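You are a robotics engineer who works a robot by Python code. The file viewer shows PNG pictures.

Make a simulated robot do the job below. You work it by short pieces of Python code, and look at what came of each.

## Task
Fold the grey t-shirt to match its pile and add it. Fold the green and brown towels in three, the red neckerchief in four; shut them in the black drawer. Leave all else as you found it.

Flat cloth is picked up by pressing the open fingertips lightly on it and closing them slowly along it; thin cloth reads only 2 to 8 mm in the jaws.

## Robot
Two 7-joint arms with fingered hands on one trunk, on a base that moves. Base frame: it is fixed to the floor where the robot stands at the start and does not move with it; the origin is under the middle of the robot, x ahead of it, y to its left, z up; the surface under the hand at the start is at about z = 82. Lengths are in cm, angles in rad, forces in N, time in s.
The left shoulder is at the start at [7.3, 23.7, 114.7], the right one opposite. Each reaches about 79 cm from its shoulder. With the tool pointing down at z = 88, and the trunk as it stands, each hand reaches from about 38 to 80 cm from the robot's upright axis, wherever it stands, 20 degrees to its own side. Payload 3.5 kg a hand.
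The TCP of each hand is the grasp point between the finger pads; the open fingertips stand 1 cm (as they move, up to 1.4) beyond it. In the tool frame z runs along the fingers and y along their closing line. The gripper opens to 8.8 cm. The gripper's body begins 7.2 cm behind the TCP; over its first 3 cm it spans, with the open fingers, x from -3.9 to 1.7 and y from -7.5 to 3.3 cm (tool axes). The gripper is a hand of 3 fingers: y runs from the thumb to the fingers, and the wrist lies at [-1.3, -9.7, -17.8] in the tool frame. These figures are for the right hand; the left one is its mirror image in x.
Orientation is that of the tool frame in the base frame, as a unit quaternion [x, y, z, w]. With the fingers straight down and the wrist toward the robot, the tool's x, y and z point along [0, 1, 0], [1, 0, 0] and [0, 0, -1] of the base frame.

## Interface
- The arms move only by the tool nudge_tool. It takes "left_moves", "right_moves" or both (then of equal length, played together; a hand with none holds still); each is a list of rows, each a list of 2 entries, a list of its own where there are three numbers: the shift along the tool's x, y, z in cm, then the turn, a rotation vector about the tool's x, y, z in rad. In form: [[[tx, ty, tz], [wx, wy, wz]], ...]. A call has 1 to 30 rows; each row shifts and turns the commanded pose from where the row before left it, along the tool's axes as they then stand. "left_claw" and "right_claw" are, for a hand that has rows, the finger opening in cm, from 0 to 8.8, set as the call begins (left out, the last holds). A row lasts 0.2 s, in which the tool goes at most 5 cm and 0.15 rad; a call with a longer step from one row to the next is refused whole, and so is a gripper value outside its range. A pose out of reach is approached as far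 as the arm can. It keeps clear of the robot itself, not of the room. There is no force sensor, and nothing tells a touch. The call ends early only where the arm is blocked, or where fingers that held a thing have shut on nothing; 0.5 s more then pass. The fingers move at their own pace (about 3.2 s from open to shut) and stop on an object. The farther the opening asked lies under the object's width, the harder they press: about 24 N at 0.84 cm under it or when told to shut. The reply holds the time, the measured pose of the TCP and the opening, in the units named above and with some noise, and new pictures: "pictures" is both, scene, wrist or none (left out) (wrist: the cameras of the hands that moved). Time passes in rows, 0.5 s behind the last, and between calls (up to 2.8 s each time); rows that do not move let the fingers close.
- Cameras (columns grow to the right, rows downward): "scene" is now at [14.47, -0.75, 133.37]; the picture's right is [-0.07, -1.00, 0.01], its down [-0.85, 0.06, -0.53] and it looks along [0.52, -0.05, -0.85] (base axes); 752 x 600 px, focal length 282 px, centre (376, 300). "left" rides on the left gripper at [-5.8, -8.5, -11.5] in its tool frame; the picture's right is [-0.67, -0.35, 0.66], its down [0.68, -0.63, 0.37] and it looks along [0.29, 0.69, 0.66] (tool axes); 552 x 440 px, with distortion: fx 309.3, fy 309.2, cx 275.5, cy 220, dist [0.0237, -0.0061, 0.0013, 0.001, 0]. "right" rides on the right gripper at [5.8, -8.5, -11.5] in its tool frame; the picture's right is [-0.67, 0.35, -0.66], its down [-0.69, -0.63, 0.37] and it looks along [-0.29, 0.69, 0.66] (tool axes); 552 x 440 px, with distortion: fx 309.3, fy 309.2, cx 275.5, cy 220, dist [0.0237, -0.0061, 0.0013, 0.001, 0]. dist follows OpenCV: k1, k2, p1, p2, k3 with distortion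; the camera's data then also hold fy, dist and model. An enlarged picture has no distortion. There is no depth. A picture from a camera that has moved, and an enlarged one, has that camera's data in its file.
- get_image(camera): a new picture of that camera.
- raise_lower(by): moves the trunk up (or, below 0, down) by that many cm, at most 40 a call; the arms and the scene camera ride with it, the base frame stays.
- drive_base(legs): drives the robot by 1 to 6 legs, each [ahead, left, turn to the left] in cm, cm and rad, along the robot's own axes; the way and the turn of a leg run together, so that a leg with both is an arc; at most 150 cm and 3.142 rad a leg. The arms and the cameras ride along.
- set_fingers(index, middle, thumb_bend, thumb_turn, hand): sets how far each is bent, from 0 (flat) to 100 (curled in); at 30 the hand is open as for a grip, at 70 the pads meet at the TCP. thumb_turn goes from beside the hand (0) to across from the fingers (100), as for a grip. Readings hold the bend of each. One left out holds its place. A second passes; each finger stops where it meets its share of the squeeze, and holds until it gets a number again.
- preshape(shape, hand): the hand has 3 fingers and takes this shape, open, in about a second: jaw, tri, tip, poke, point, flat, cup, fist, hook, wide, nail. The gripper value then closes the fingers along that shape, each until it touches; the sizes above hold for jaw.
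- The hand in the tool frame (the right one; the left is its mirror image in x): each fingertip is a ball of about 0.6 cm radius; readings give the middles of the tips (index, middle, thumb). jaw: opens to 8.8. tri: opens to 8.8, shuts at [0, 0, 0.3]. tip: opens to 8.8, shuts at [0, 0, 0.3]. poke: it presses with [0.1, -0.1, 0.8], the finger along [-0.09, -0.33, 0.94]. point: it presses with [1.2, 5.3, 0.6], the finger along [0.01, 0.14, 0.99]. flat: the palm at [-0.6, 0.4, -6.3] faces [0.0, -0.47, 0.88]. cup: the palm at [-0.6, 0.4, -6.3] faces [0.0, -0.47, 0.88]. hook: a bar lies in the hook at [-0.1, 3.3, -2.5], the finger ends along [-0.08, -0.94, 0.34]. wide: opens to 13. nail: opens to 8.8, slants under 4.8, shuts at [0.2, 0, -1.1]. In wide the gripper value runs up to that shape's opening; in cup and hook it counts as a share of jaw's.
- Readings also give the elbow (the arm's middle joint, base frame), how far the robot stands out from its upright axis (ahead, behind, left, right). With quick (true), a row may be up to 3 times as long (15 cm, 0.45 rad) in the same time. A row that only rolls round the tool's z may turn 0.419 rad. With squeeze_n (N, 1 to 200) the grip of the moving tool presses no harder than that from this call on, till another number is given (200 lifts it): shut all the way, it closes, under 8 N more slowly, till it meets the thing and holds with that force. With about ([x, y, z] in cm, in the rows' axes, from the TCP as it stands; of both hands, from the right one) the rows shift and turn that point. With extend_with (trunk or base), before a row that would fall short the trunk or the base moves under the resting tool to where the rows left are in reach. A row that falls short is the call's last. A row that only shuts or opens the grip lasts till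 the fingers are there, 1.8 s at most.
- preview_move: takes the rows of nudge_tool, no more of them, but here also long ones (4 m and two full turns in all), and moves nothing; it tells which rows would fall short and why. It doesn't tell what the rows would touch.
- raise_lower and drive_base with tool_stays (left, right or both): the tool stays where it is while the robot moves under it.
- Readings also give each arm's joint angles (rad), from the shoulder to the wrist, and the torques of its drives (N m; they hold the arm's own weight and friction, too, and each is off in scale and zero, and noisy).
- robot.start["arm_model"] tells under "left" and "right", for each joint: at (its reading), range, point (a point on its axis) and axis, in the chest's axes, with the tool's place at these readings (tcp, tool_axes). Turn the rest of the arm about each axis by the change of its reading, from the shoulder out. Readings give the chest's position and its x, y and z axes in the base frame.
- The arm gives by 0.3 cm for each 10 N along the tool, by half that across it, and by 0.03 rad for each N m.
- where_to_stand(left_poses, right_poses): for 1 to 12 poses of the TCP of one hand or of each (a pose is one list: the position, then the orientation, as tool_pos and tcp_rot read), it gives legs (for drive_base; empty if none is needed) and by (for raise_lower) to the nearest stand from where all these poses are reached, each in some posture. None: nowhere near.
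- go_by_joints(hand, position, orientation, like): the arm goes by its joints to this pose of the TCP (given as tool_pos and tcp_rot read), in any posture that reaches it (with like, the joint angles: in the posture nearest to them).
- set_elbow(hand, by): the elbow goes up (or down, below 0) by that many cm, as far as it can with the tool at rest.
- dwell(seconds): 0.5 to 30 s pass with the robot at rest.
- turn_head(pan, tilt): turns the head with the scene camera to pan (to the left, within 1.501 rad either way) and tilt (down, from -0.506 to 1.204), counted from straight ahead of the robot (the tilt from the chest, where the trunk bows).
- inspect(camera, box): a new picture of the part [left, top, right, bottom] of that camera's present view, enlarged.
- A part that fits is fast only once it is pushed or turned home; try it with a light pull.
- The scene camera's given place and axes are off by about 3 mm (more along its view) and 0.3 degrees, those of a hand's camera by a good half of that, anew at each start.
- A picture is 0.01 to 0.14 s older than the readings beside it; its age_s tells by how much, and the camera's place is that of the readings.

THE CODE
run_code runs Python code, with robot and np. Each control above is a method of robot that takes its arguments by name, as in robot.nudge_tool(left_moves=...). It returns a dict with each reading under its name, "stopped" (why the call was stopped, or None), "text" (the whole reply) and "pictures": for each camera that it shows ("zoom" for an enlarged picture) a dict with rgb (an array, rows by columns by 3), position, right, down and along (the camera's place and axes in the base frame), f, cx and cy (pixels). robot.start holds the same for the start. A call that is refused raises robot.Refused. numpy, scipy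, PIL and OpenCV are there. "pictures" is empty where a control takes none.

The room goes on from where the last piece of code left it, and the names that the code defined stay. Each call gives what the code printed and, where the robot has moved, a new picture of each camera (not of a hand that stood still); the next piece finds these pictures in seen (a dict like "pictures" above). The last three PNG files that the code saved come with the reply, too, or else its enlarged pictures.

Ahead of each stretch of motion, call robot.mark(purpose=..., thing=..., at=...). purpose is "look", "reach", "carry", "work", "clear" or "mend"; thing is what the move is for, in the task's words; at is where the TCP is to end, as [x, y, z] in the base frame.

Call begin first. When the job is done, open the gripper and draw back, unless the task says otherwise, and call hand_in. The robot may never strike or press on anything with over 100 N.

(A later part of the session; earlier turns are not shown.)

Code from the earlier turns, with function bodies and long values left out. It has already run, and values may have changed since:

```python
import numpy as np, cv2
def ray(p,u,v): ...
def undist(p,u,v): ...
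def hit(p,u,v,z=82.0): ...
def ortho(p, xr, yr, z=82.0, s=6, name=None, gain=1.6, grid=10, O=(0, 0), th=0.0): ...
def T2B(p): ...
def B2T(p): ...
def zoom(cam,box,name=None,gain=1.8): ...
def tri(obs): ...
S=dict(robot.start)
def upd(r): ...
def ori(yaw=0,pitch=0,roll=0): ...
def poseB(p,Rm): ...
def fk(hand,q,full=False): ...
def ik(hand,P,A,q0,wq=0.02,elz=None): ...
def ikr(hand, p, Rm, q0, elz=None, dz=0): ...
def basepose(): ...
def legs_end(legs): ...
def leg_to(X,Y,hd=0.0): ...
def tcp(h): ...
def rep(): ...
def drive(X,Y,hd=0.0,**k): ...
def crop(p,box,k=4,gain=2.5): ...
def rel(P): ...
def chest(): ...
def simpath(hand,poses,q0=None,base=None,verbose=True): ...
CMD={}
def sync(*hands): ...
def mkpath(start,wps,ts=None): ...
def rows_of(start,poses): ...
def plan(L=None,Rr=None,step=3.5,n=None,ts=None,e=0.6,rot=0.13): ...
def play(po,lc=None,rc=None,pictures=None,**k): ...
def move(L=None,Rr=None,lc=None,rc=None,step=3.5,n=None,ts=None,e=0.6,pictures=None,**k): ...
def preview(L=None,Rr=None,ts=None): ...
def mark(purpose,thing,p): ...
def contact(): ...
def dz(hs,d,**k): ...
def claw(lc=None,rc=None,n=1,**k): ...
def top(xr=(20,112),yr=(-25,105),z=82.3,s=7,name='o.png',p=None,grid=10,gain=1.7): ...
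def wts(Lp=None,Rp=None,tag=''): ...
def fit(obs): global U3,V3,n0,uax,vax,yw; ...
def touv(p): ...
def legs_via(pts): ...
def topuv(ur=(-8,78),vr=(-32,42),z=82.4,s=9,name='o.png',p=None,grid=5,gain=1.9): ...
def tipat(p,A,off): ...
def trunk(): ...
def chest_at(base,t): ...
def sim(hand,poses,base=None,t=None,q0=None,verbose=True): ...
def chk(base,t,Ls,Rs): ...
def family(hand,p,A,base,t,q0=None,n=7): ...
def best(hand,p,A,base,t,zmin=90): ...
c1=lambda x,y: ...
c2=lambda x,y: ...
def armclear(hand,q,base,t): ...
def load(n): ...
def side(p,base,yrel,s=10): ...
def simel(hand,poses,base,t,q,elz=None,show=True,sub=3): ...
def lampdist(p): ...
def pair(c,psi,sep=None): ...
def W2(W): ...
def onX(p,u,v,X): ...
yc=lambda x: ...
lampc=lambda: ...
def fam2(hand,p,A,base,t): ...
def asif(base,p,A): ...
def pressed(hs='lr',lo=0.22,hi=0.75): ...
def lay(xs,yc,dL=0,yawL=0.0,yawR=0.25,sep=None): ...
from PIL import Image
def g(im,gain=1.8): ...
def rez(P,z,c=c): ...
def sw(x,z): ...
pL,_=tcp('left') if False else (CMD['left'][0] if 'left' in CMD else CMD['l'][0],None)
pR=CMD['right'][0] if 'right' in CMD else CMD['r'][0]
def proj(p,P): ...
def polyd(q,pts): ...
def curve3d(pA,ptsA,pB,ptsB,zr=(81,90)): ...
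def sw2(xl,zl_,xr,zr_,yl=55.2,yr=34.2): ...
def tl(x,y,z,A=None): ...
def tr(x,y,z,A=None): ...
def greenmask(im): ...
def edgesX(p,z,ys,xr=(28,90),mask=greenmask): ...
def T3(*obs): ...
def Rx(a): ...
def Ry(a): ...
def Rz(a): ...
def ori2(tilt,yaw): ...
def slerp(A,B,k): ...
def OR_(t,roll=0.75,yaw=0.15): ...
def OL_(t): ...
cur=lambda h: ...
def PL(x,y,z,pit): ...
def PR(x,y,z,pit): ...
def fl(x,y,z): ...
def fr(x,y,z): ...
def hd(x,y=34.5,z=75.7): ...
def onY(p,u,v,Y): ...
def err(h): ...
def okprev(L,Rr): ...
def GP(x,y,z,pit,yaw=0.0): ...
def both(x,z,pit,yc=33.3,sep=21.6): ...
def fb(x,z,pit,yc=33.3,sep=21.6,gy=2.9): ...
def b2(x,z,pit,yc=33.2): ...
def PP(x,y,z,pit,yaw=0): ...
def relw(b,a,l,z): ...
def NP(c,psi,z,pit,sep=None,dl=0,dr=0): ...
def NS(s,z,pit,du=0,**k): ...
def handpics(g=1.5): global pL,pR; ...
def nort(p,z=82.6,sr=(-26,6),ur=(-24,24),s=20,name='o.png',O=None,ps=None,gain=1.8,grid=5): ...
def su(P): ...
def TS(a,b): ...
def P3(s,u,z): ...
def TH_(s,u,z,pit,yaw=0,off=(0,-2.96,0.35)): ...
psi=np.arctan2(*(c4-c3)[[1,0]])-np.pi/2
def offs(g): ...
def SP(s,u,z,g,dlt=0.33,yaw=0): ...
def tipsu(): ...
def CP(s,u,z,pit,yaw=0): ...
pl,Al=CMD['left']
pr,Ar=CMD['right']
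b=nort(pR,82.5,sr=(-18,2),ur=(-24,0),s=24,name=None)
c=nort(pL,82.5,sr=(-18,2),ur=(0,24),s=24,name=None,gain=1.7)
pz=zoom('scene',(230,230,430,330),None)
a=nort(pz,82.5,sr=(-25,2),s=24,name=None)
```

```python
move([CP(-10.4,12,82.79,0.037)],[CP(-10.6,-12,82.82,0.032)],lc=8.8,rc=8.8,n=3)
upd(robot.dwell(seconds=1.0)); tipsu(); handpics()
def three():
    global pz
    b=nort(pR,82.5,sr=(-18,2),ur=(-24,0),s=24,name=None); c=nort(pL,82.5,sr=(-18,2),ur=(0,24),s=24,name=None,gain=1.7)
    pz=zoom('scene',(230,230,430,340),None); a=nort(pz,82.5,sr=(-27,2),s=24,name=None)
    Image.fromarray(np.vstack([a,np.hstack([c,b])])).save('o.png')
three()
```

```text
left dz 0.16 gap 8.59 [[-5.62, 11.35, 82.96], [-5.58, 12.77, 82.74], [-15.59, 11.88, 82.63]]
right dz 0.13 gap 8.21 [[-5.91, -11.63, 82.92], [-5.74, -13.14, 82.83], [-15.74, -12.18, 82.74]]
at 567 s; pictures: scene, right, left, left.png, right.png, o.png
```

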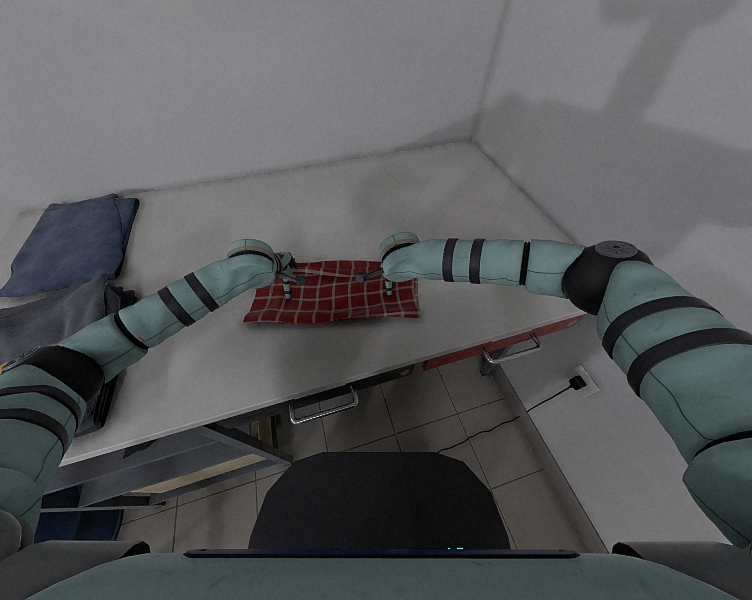

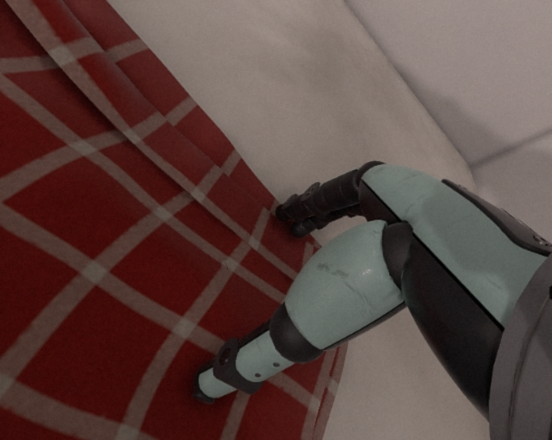

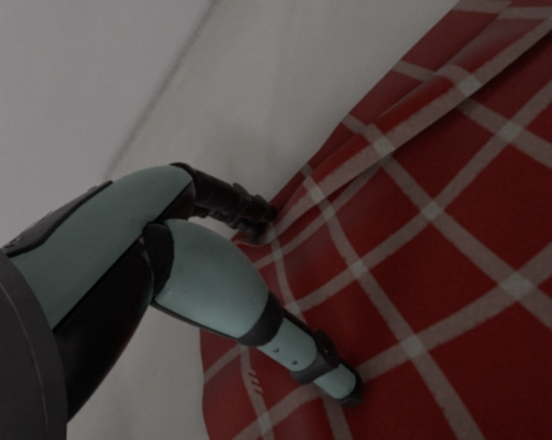

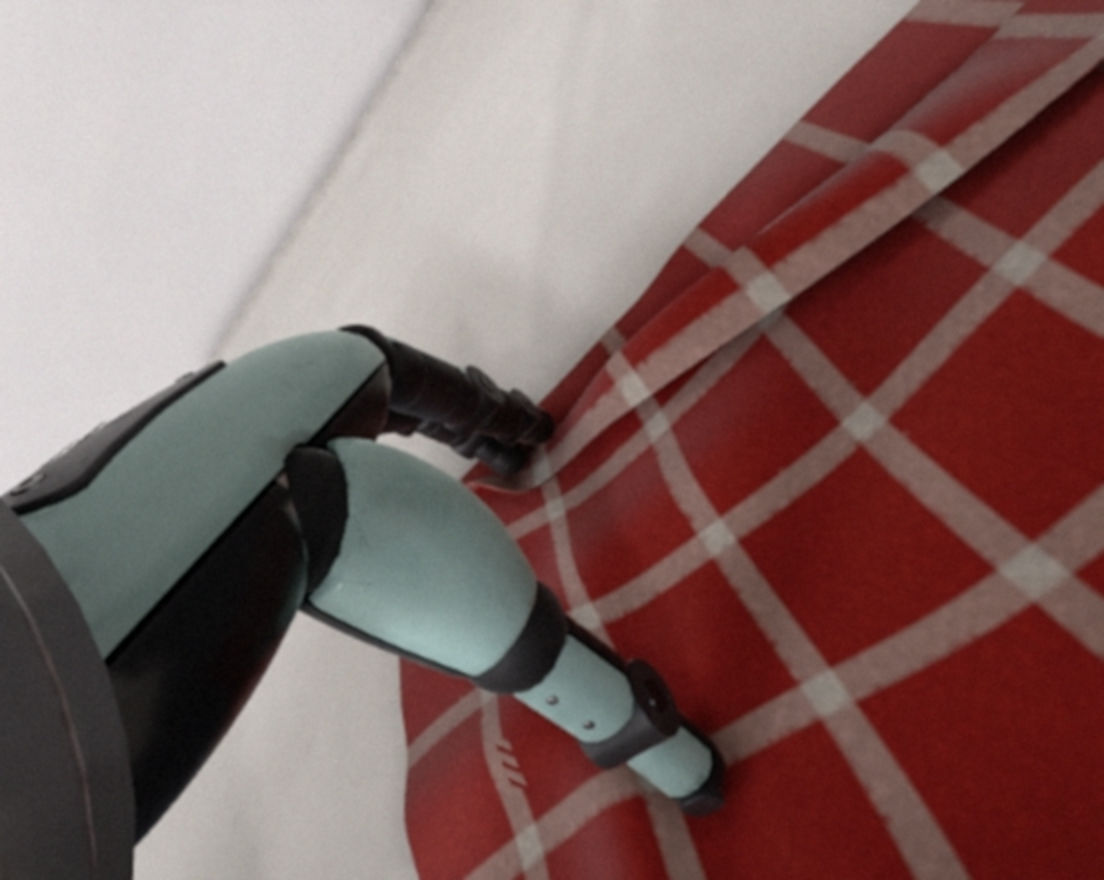

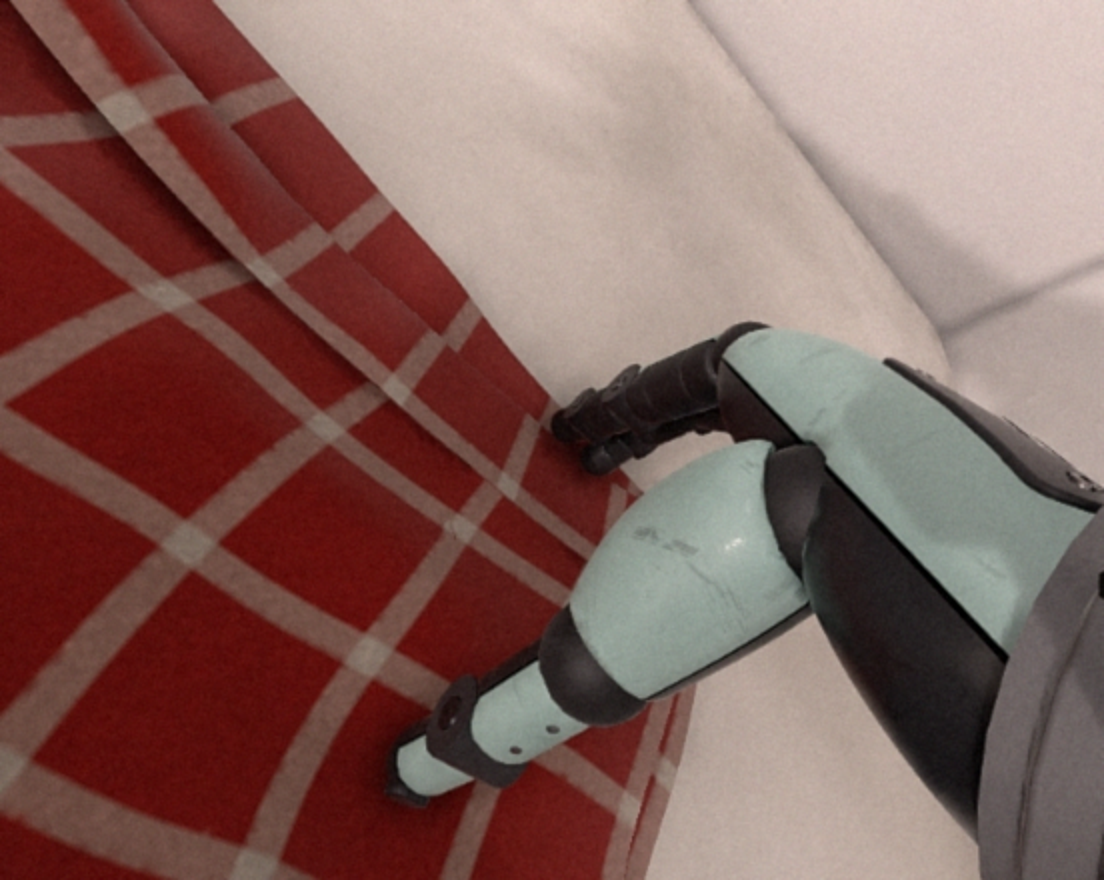

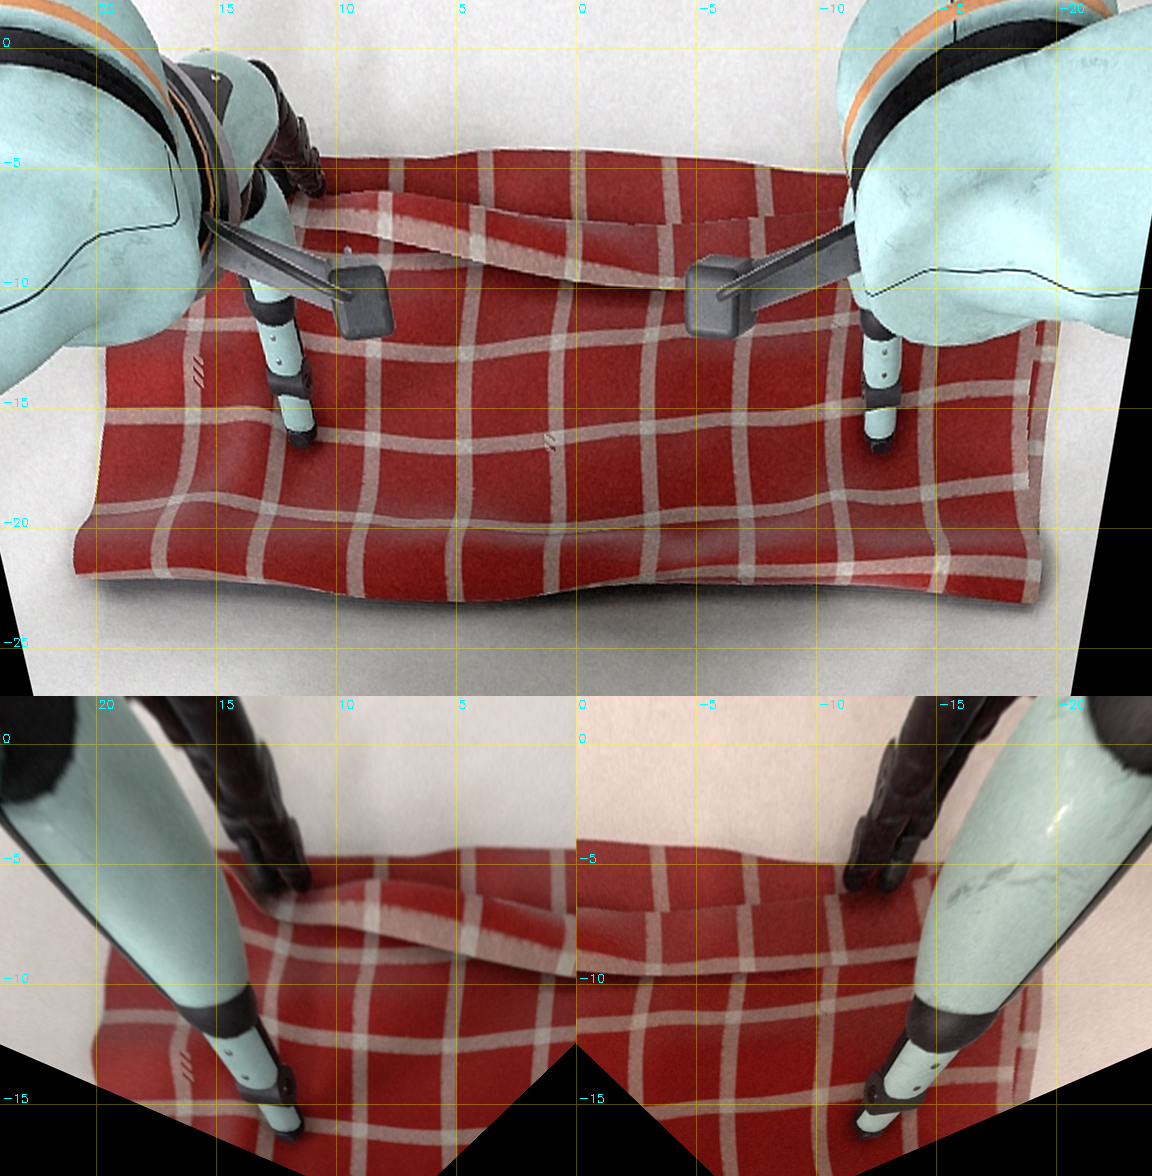

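```python
O88=(0,-5.0,0.1)
def thumbpos(h):
    p,A=CMD[h]; return p+A@np.array(O88)
tl,tr=su(thumbpos('left')),su(thumbpos('right')); print(tl,tr)
move([TH_(tl[0],tl[1],tl[2]+0.03,0.28,0,O88)],[TH_(tr[0],tr[1],tr[2]+0.03,0.28,0,O88)],n=4)
upd(robot.dwell(seconds=0.6)); tipsu(); handpics(); three()
```

```text
[-15.39  12.    82.51] [-15.59 -12.    82.56]
left dz 0.04 gap 8.59 [[-5.92, 11.42, 85.26], [-5.83, 12.83, 85.06], [-16.01, 11.94, 82.68]]
right dz 0.08 gap 7.84 [[-6.21, -11.69, 85.3], [-6.02, -13.2, 85.25], [-15.34, -12.03, 82.83]]
at 572 s; pictures: scene, right, left, left.png, right.png, o.png
```

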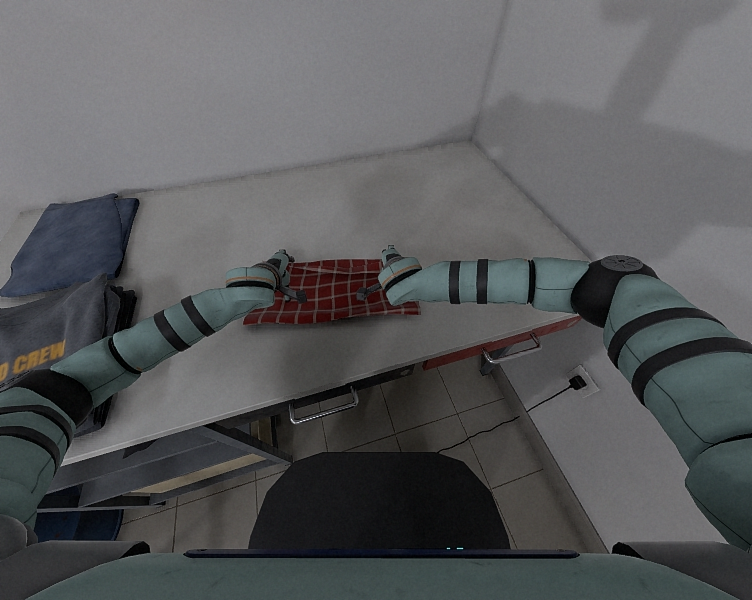

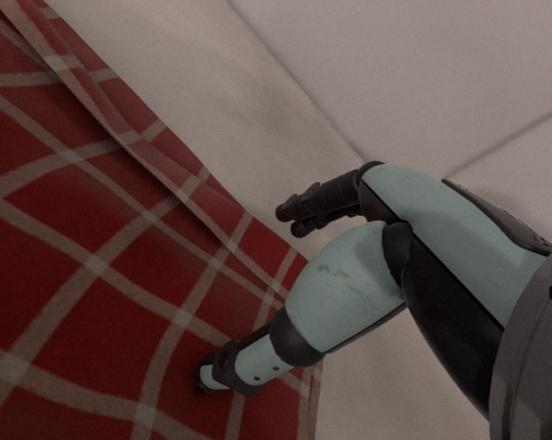

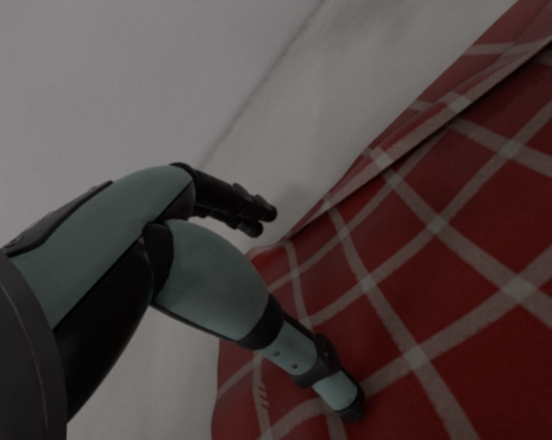

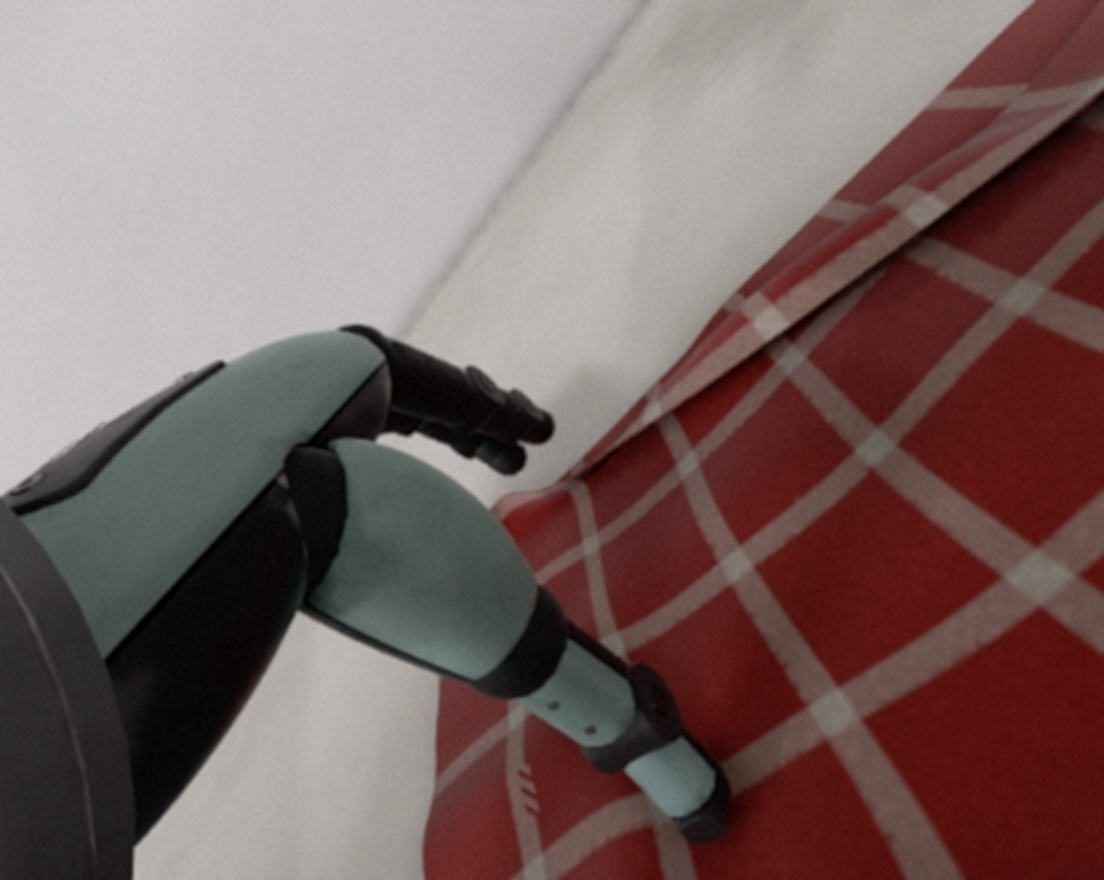

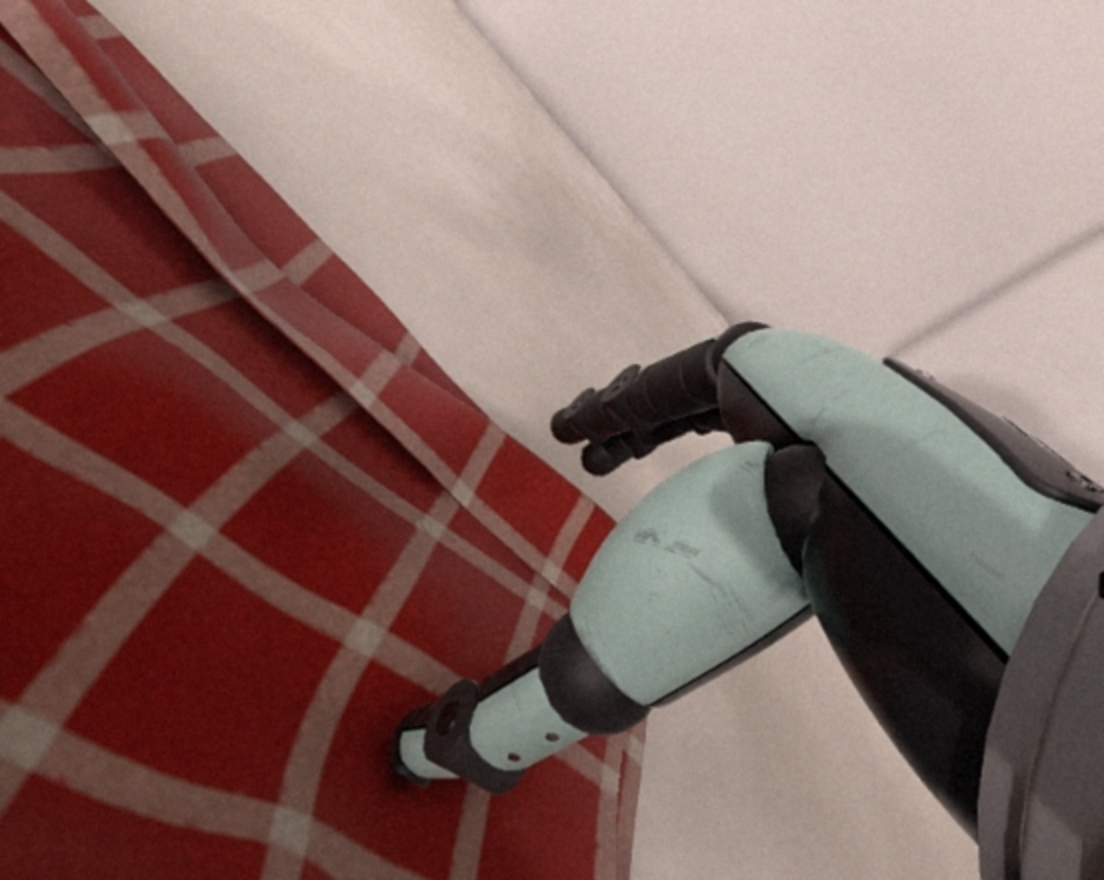

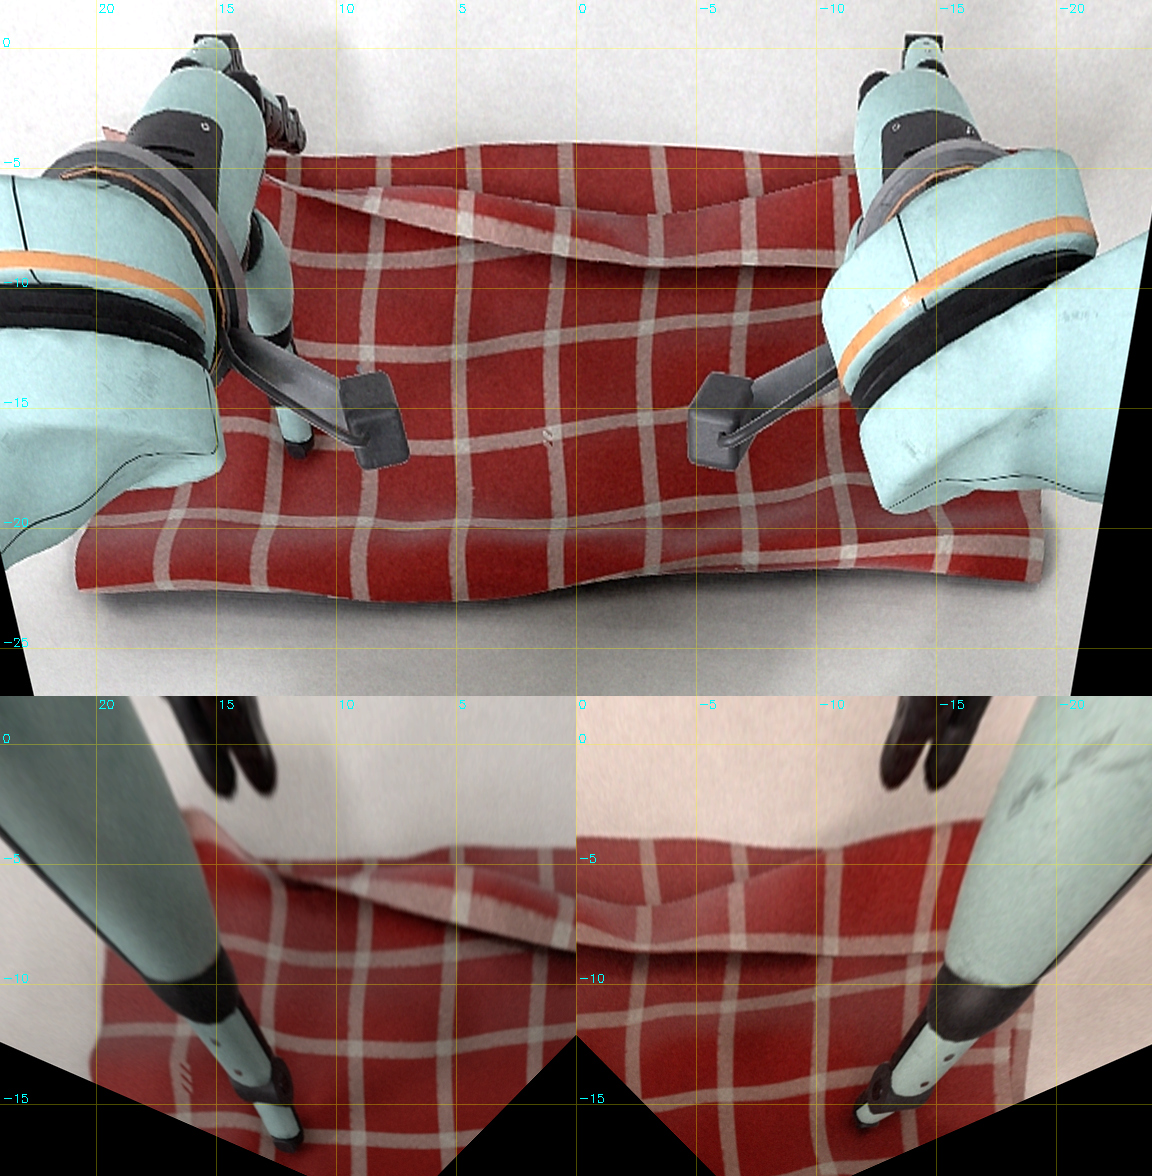

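```python
L=[TH_(-15.3,12,83.7,0.28,0,O88),TH_(-11.5,12.2,83.7,0.3,-0.25,O88),TH_(-8.2,10.5,83.5,0.33,-0.5,O88),TH_(-6.7,6,83.45,0.33,-0.65,O88),TH_(-6.1,0.5,83.45,0.33,-0.7,O88)]
sim('left',L); assert okprev(L,None)
mark('work','red neckerchief',L[-1][0])
move(L,None,step=1.0)
tipsu(); handpics(); three()
```

```text
l [58.4 35.3 85.2] q [ 0.67  0.83 -0.8   1.79  0.52 -1.28  1.51] err 0.0 0.0 elbow [ 32.  65. 101.] wrist [ 45.  40. 100.]
l [61.7 33.6 85.3] q [ 0.79  0.89 -0.9   1.62  0.59 -0.87  1.18] err 0.0 0.0 elbow [ 34.  65. 104.] wrist [49. 41. 99.]
l [63.8 30.2 85.2] q [ 0.99  0.88 -1.13  1.41  0.79 -0.48  0.82] err 0.0 0.0 elbow [ 36.  63. 107.] wrist [54. 41. 99.]
l [63.7 25.  85.2] q [ 1.17  0.8  -1.37  1.26  1.02 -0.29  0.58] err 0.0 0.0 elbow [ 39.  58. 110.] wrist [55. 37. 99.]
l [62.9 19.4 85.2] q [ 1.24  0.66 -1.41  1.15  1.07 -0.29  0.55] err 0.0 0.0 elbow [ 39.  54. 110.] wrist [55. 32. 99.]
left dz 0.03 gap 8.21 [[0.64, -6.07, 86.62], [1.63, -5.05, 86.43], [-6.21, 0.5, 83.49]]
right dz 0.05 gap 7.75 [[-6.2, -11.68, 85.27], [-6.01, -13.19, 85.22], [-15.32, -12.02, 82.8]]
at 584 s; pictures: scene, left, left.png, right.png, o.png
```

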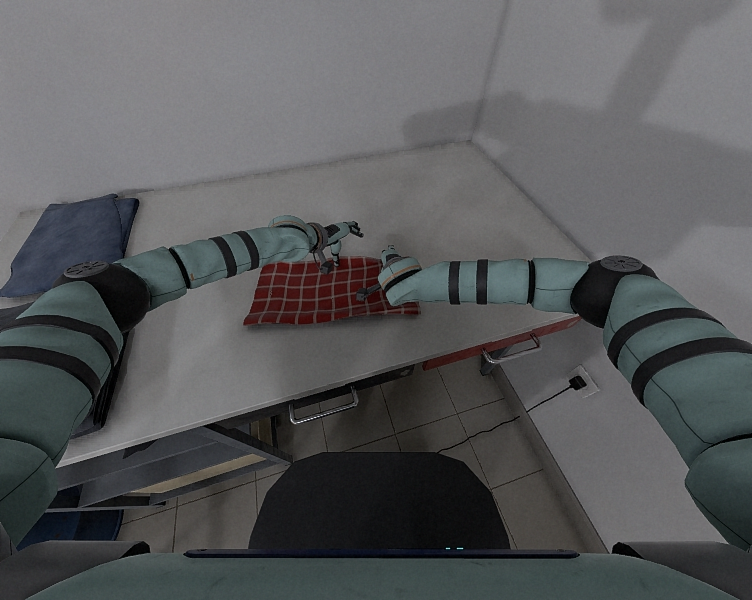

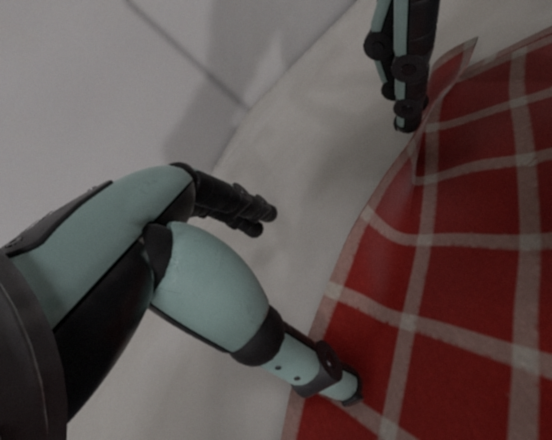

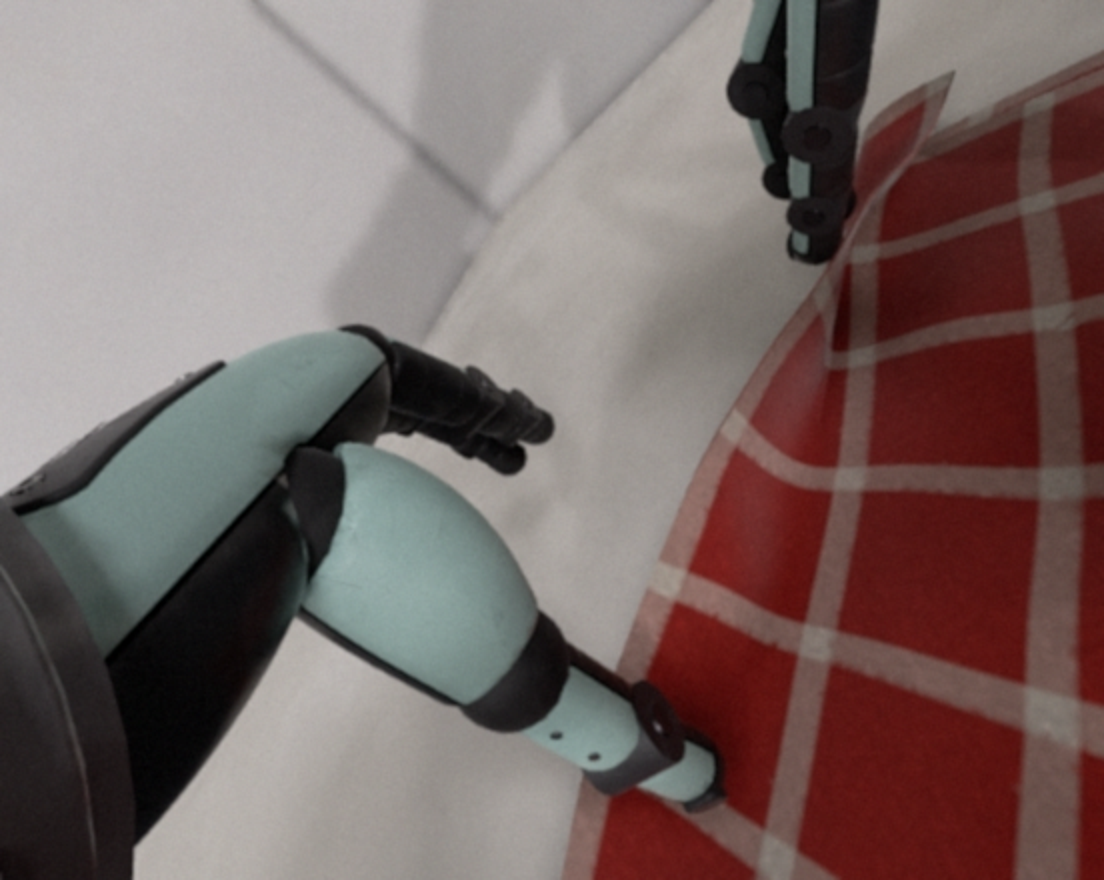

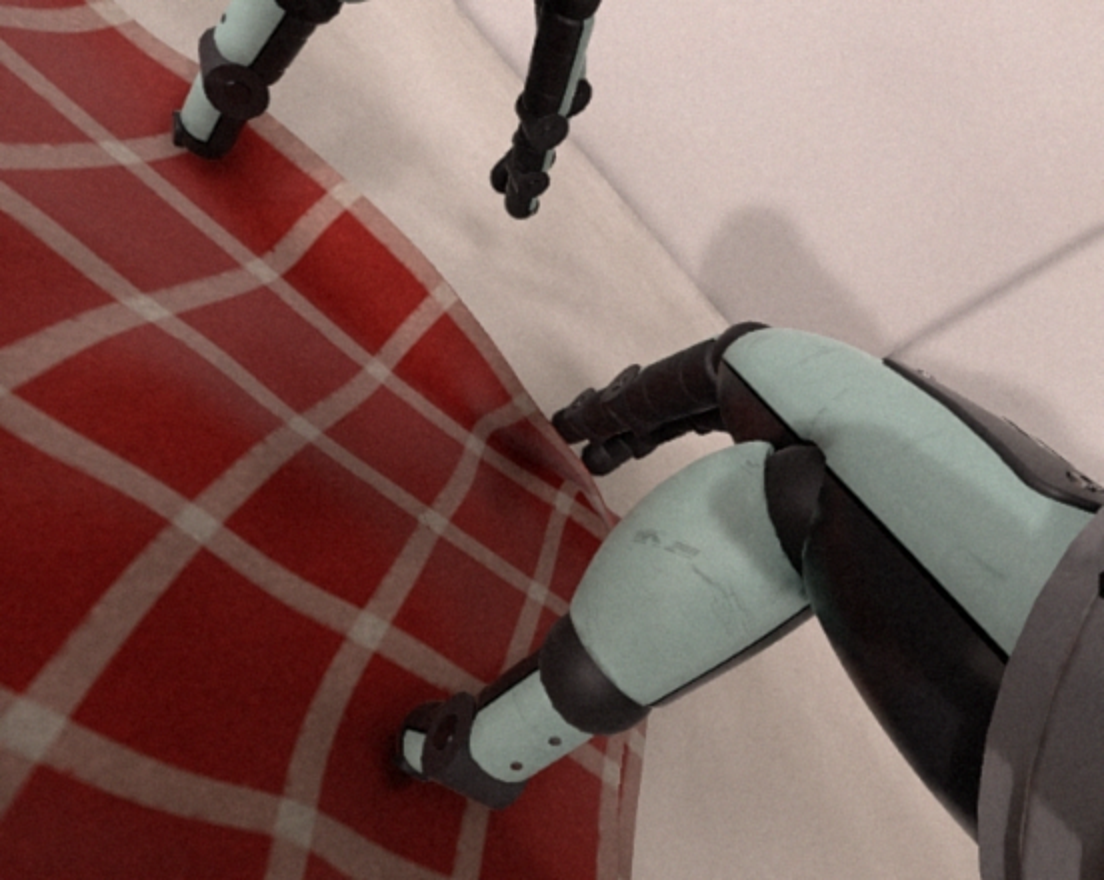

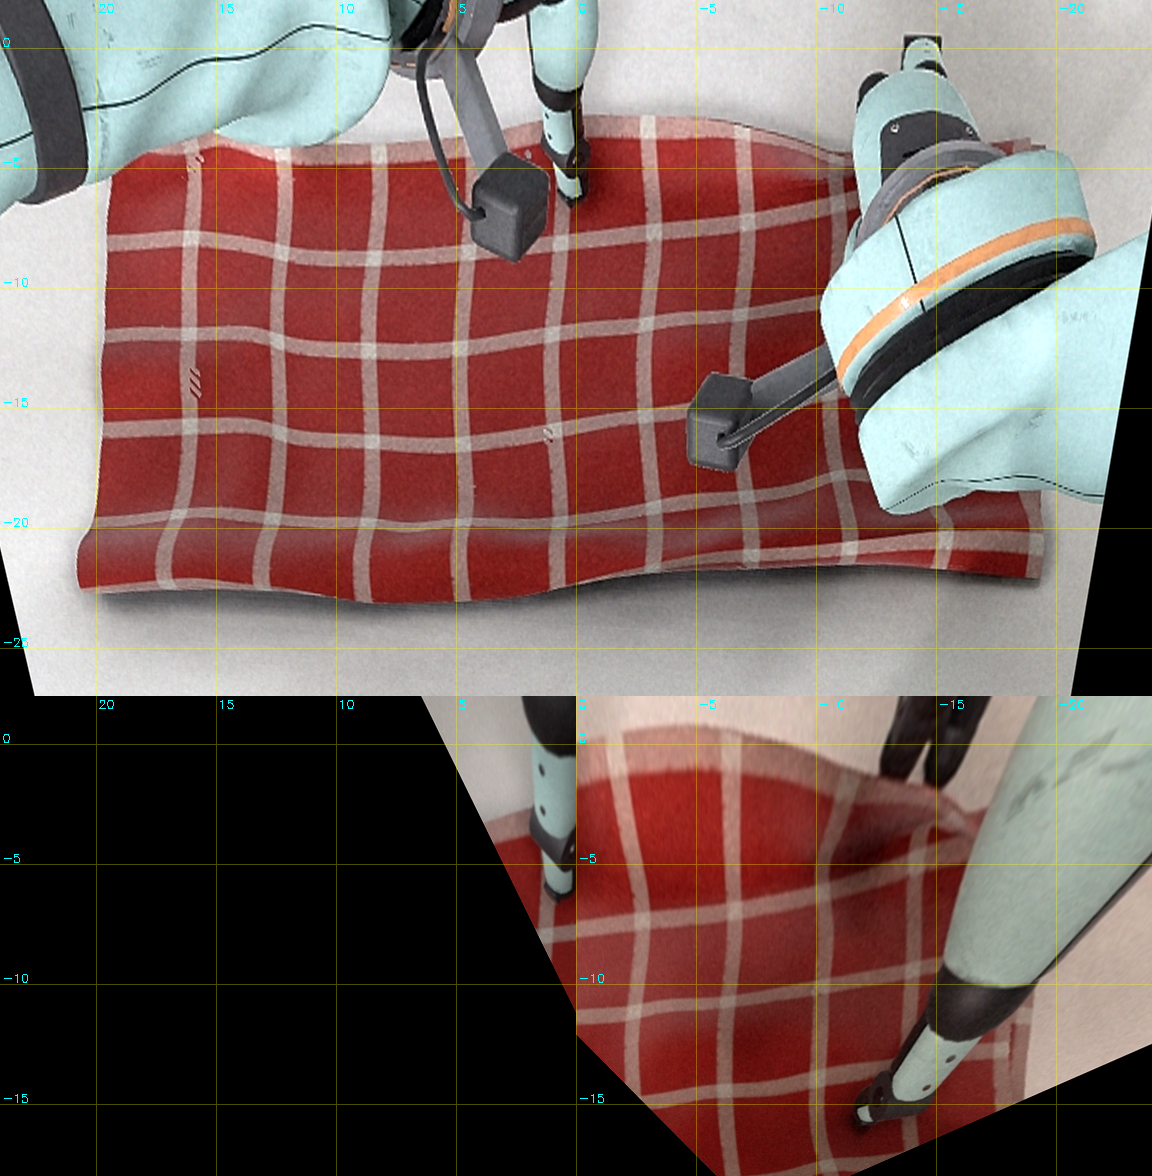

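```python
mark('work','red neckerchief',CMD['right'][0])
upd(robot.set_fingers(index=6,middle=6,hand='right'))
tipsu(); print(S['right_fingertips']); handpics()
```

```text
left dz 0.04 gap 8.21 [[0.63, -6.08, 86.63], [1.62, -5.05, 86.44], [-6.21, 0.49, 83.5]]
right dz 0.05 gap 9.55 [[-4.83, -11.35, 86.45], [-3.24, -13.0, 87.32], [-15.12, -12.15, 82.73]]
[[0.8, 6.51, -0.59], [-0.85, 8.28, -1.0], [0.01, -4.4, 0.21]]
at 585 s; pictures: scene, right, left.png, right.png
```

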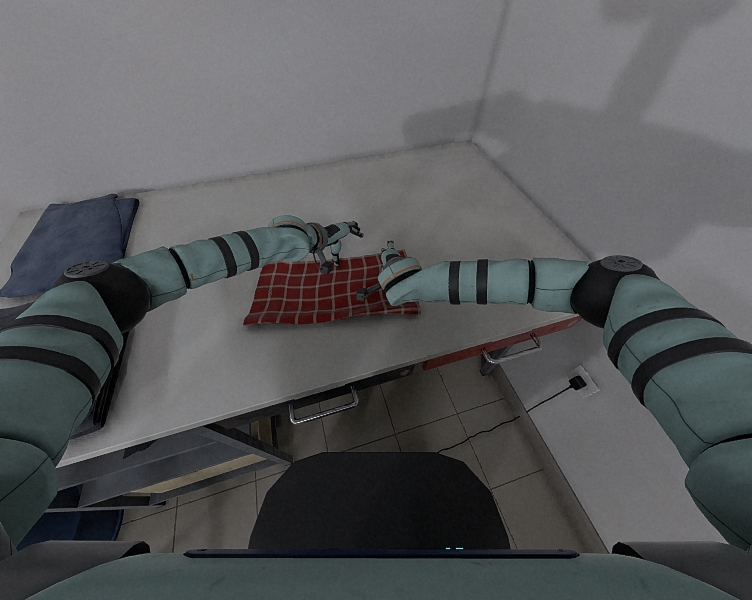

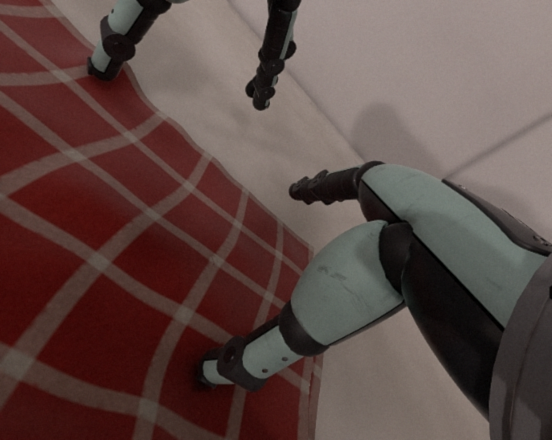

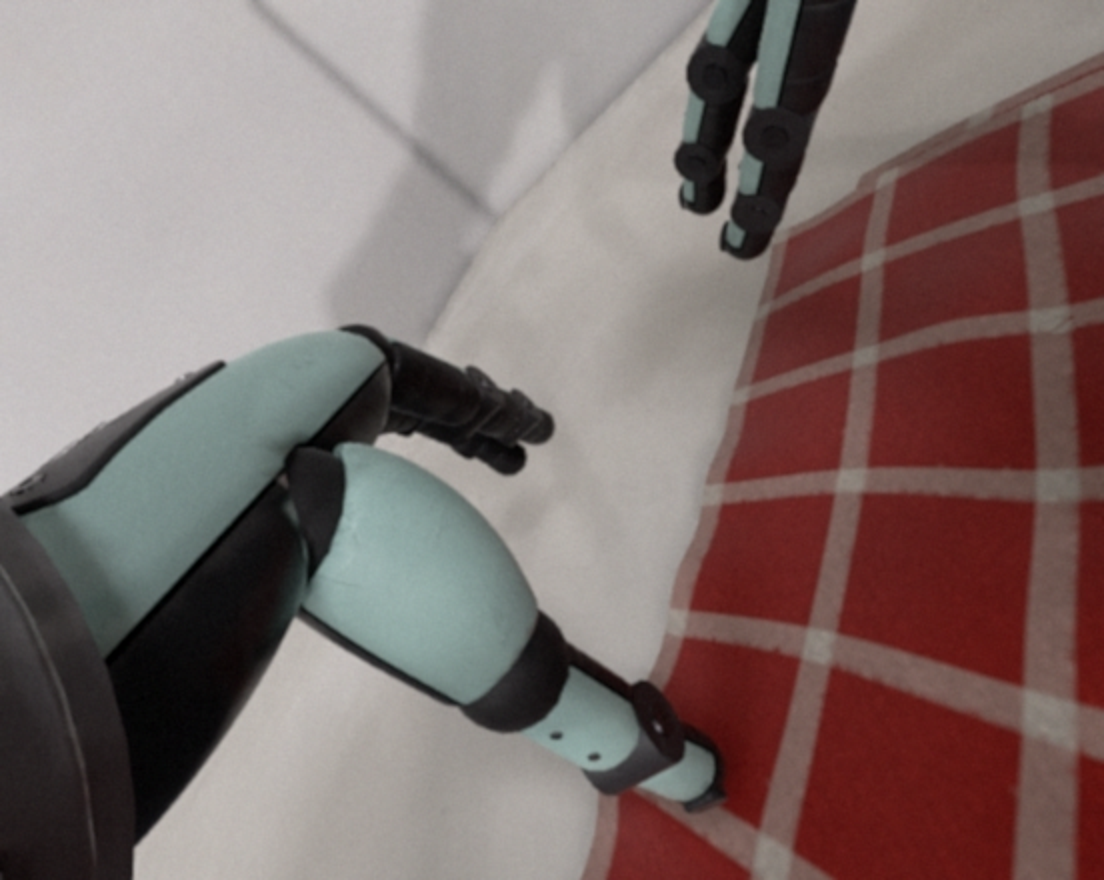

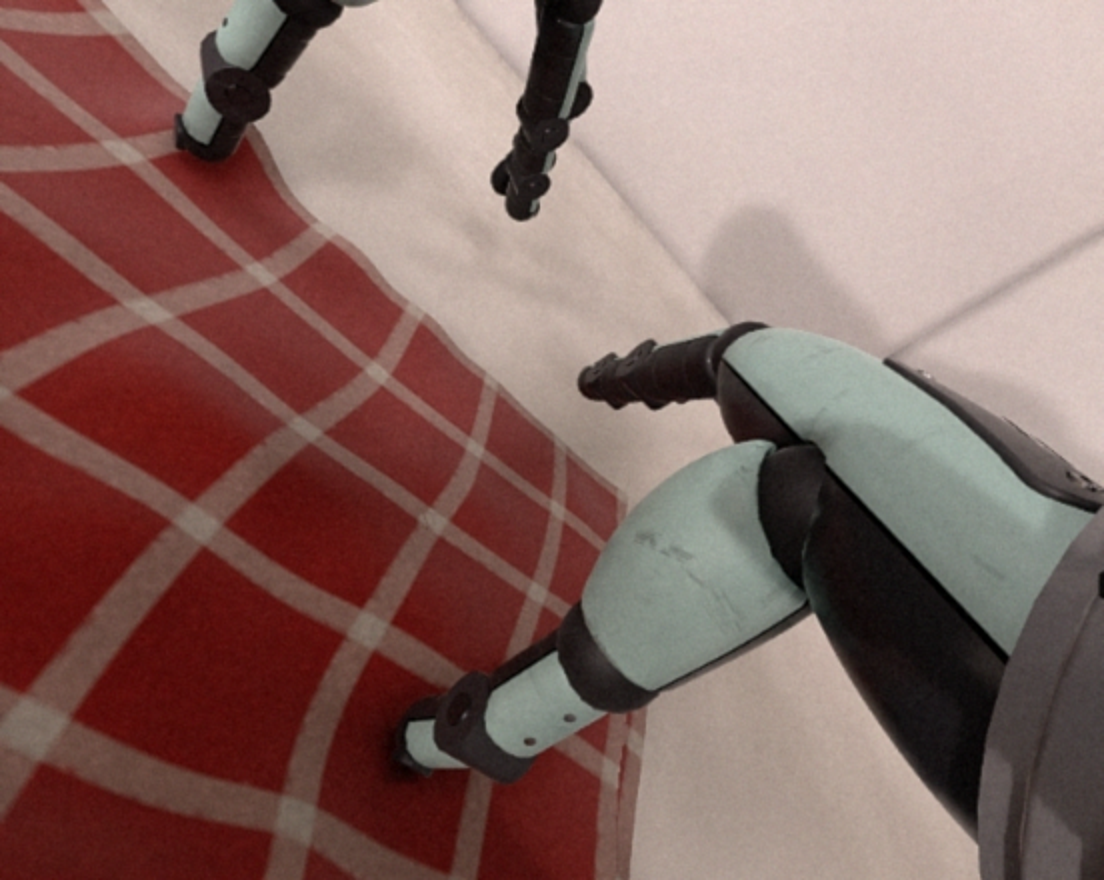

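```python
cR=thumbpos('right'); cL=P3(-8,12,82.42); c0=P3(-13.1,0.2,0)
c1=np.array([48.0,26.5,0]); dpsi=-np.pi/2-psi
def rig(P,f): 
    q=Rz(dpsi*f)@(np.array([P[0],P[1],0])-c0)+c0+(c1-c0)*f; return np.array([q[0],q[1],P[2]])
def TW(P,yaw,pit,off=O88): A=ori(yaw,pit); return (tipat(P,A,off),A)
cR2=np.array([cR[0],cR[1],82.46])
F=np.linspace(0,1,7)[1:]
LD=[TW(rig(cL,f),-0.45-0.55*f,0.3) for f in F]; RD=[TW(rig(cR2,f),psi+0.15*f,0.28) for f in F]
LA=[TH_(-6.2,0.5,85.3,0.33,-0.7,O88),TW(cL+[0,-2,2.8],-0.5,0.3),TW(cL,-0.45,0.3)]
sim('left',LA+LD); sim('right',RD)
R0=(CMD['right'][0]+[0,0,-0.1],CMD['right'][1])
print(okprev(LA+LD,[R0]*3+RD))
```

```text
l [62.8 19.4 87. ] q [ 1.23  0.69 -1.34  1.21  1.09 -0.36  0.54] err 0.0 0.0 elbow [ 39.  55. 110.] wrist [ 55.  32. 101.]
l [65.  30.5 86.8] q [ 0.97  0.83 -1.03  1.45  0.67 -0.8   1.15] err 0.0 0.0 elbow [ 37.  62. 106.] wrist [ 53.  39. 101.]
l [65.1 32.7 84. ] q [ 0.9   0.83 -1.01  1.42  0.58 -0.77  1.2 ] err 0.0 0.0 elbow [ 35.  62. 105.] wrist [53. 40. 98.]
l [66.2 30.7 84. ] q [ 0.98  0.8  -1.08  1.32  0.66 -0.64  1.06] err 0.0 0.0 elbow [ 37.  61. 106.] wrist [54. 39. 98.]
l [66.7 28.3 84. ] q [ 1.06  0.76 -1.18  1.22  0.77 -0.51  0.91] err 0.0 0.0 elbow [ 38.  58. 107.] wrist [56. 38. 98.]
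l [66.6 25.7 84. ] q [ 1.15  0.72 -1.29  1.13  0.91 -0.4   0.76] err 0.0 0.0 elbow [ 39.  56. 108.] wrist [57. 36. 98.]
l [65.8 22.9 84. ] q [ 1.23  0.67 -1.41  1.07  1.08 -0.3   0.59] err 0.0 0.0 elbow [ 39.  54. 109.] wrist [57. 34. 98.]
l [64.4 20.1 84. ] q [ 1.29  0.62 -1.52  1.03  1.29 -0.23  0.39] err 0.0 0.0 elbow [ 40.  52. 110.] wrist [56. 32. 98.]
l [62.4 17.4 84. ] q [ 1.3   0.58 -1.51  1.04  1.48 -0.23  0.17] err 0.0 0.0 elbow [ 40.  51. 110.] wrist [56. 30. 98.]
r [49.4 13.9 83.9] q [ 1.22  0.52 -1.48  1.64  0.62 -1.44  2.07] err 0.0 0.0 elbow [ 21.  -8. 107.] wrist [35. 16. 98.]
r [46.6 16.3 83.9] q [ 1.19  0.5  -1.48  1.74  0.62 -1.55  2.13] err 0.0 0.0 elbow [ 21.  -7. 106.] wrist [32. 18. 98.]
r [44.2 19.1 83.9] q [ 1.16  0.46 -1.48  1.8   0.63 -1.66  2.17] err 0.0 0.0 elbow [ 21.  -6. 105.] wrist [30. 20. 98.]
r [42.4 22.2 83.9] q [ 1.14  0.39 -1.48  1.82  0.64 -1.75  2.2 ] err 0.0 0.0 elbow [ 21.  -4. 104.] wrist [28. 23. 98.]
r [41.2 25.4 83.9] q [ 1.13  0.31 -1.49  1.8   0.65 -1.81  2.22] err 0.0 0.0 elbow [ 21.  -2. 103.] wrist [27. 26. 98.]
r [40.6 28.6 83.9] q [ 1.13  0.22 -1.49  1.76  0.65 -1.84  2.23] err 0.0 0.0 elbow [ 22.   0. 102.] wrist [26. 28. 98.]
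True
at 585 s; pictures: scene
```

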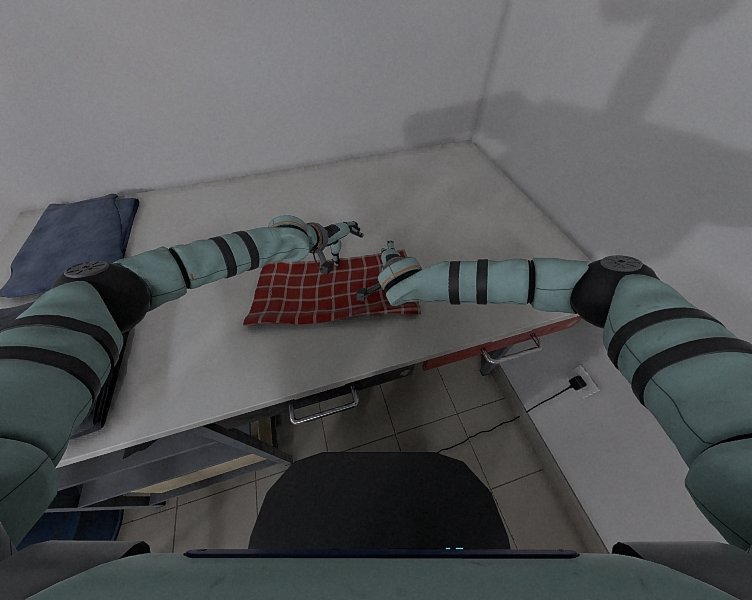

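```python
mark('reach','red neckerchief',LA[-1][0])
move(LA,[R0]*3,step=1.8)
tipsu()
assert tcp('left')[0][2]-CMD['left'][0][2]>0.05
mark('carry','red neckerchief',LD[-1][0])
move(LD[:3],RD[:3],step=1.2)
tipsu(); pS=top((25,80),(-5,55),82.6,12,'o.png',None,5)
```

```text
left dz 0.27 gap 8.21 [[0.97, 9.22, 85.53], [1.38, 10.58, 85.33], [-8.1, 11.77, 82.68]]
right dz 0.07 gap 10.54 [[-4.07, -11.26, 87.54], [-3.28, -12.98, 87.26], [-15.07, -12.01, 82.7]]
left dz 0.27 gap 8.03 [[3.43, 1.66, 85.53], [4.18, 2.87, 85.34], [-4.35, 6.49, 82.77]]
right dz 0.07 gap 10.48 [[-13.84, -5.86, 87.49], [-12.93, -7.52, 87.21], [-24.64, -7.44, 82.64]]
at 592 s; pictures: scene, right, left, o.png
```

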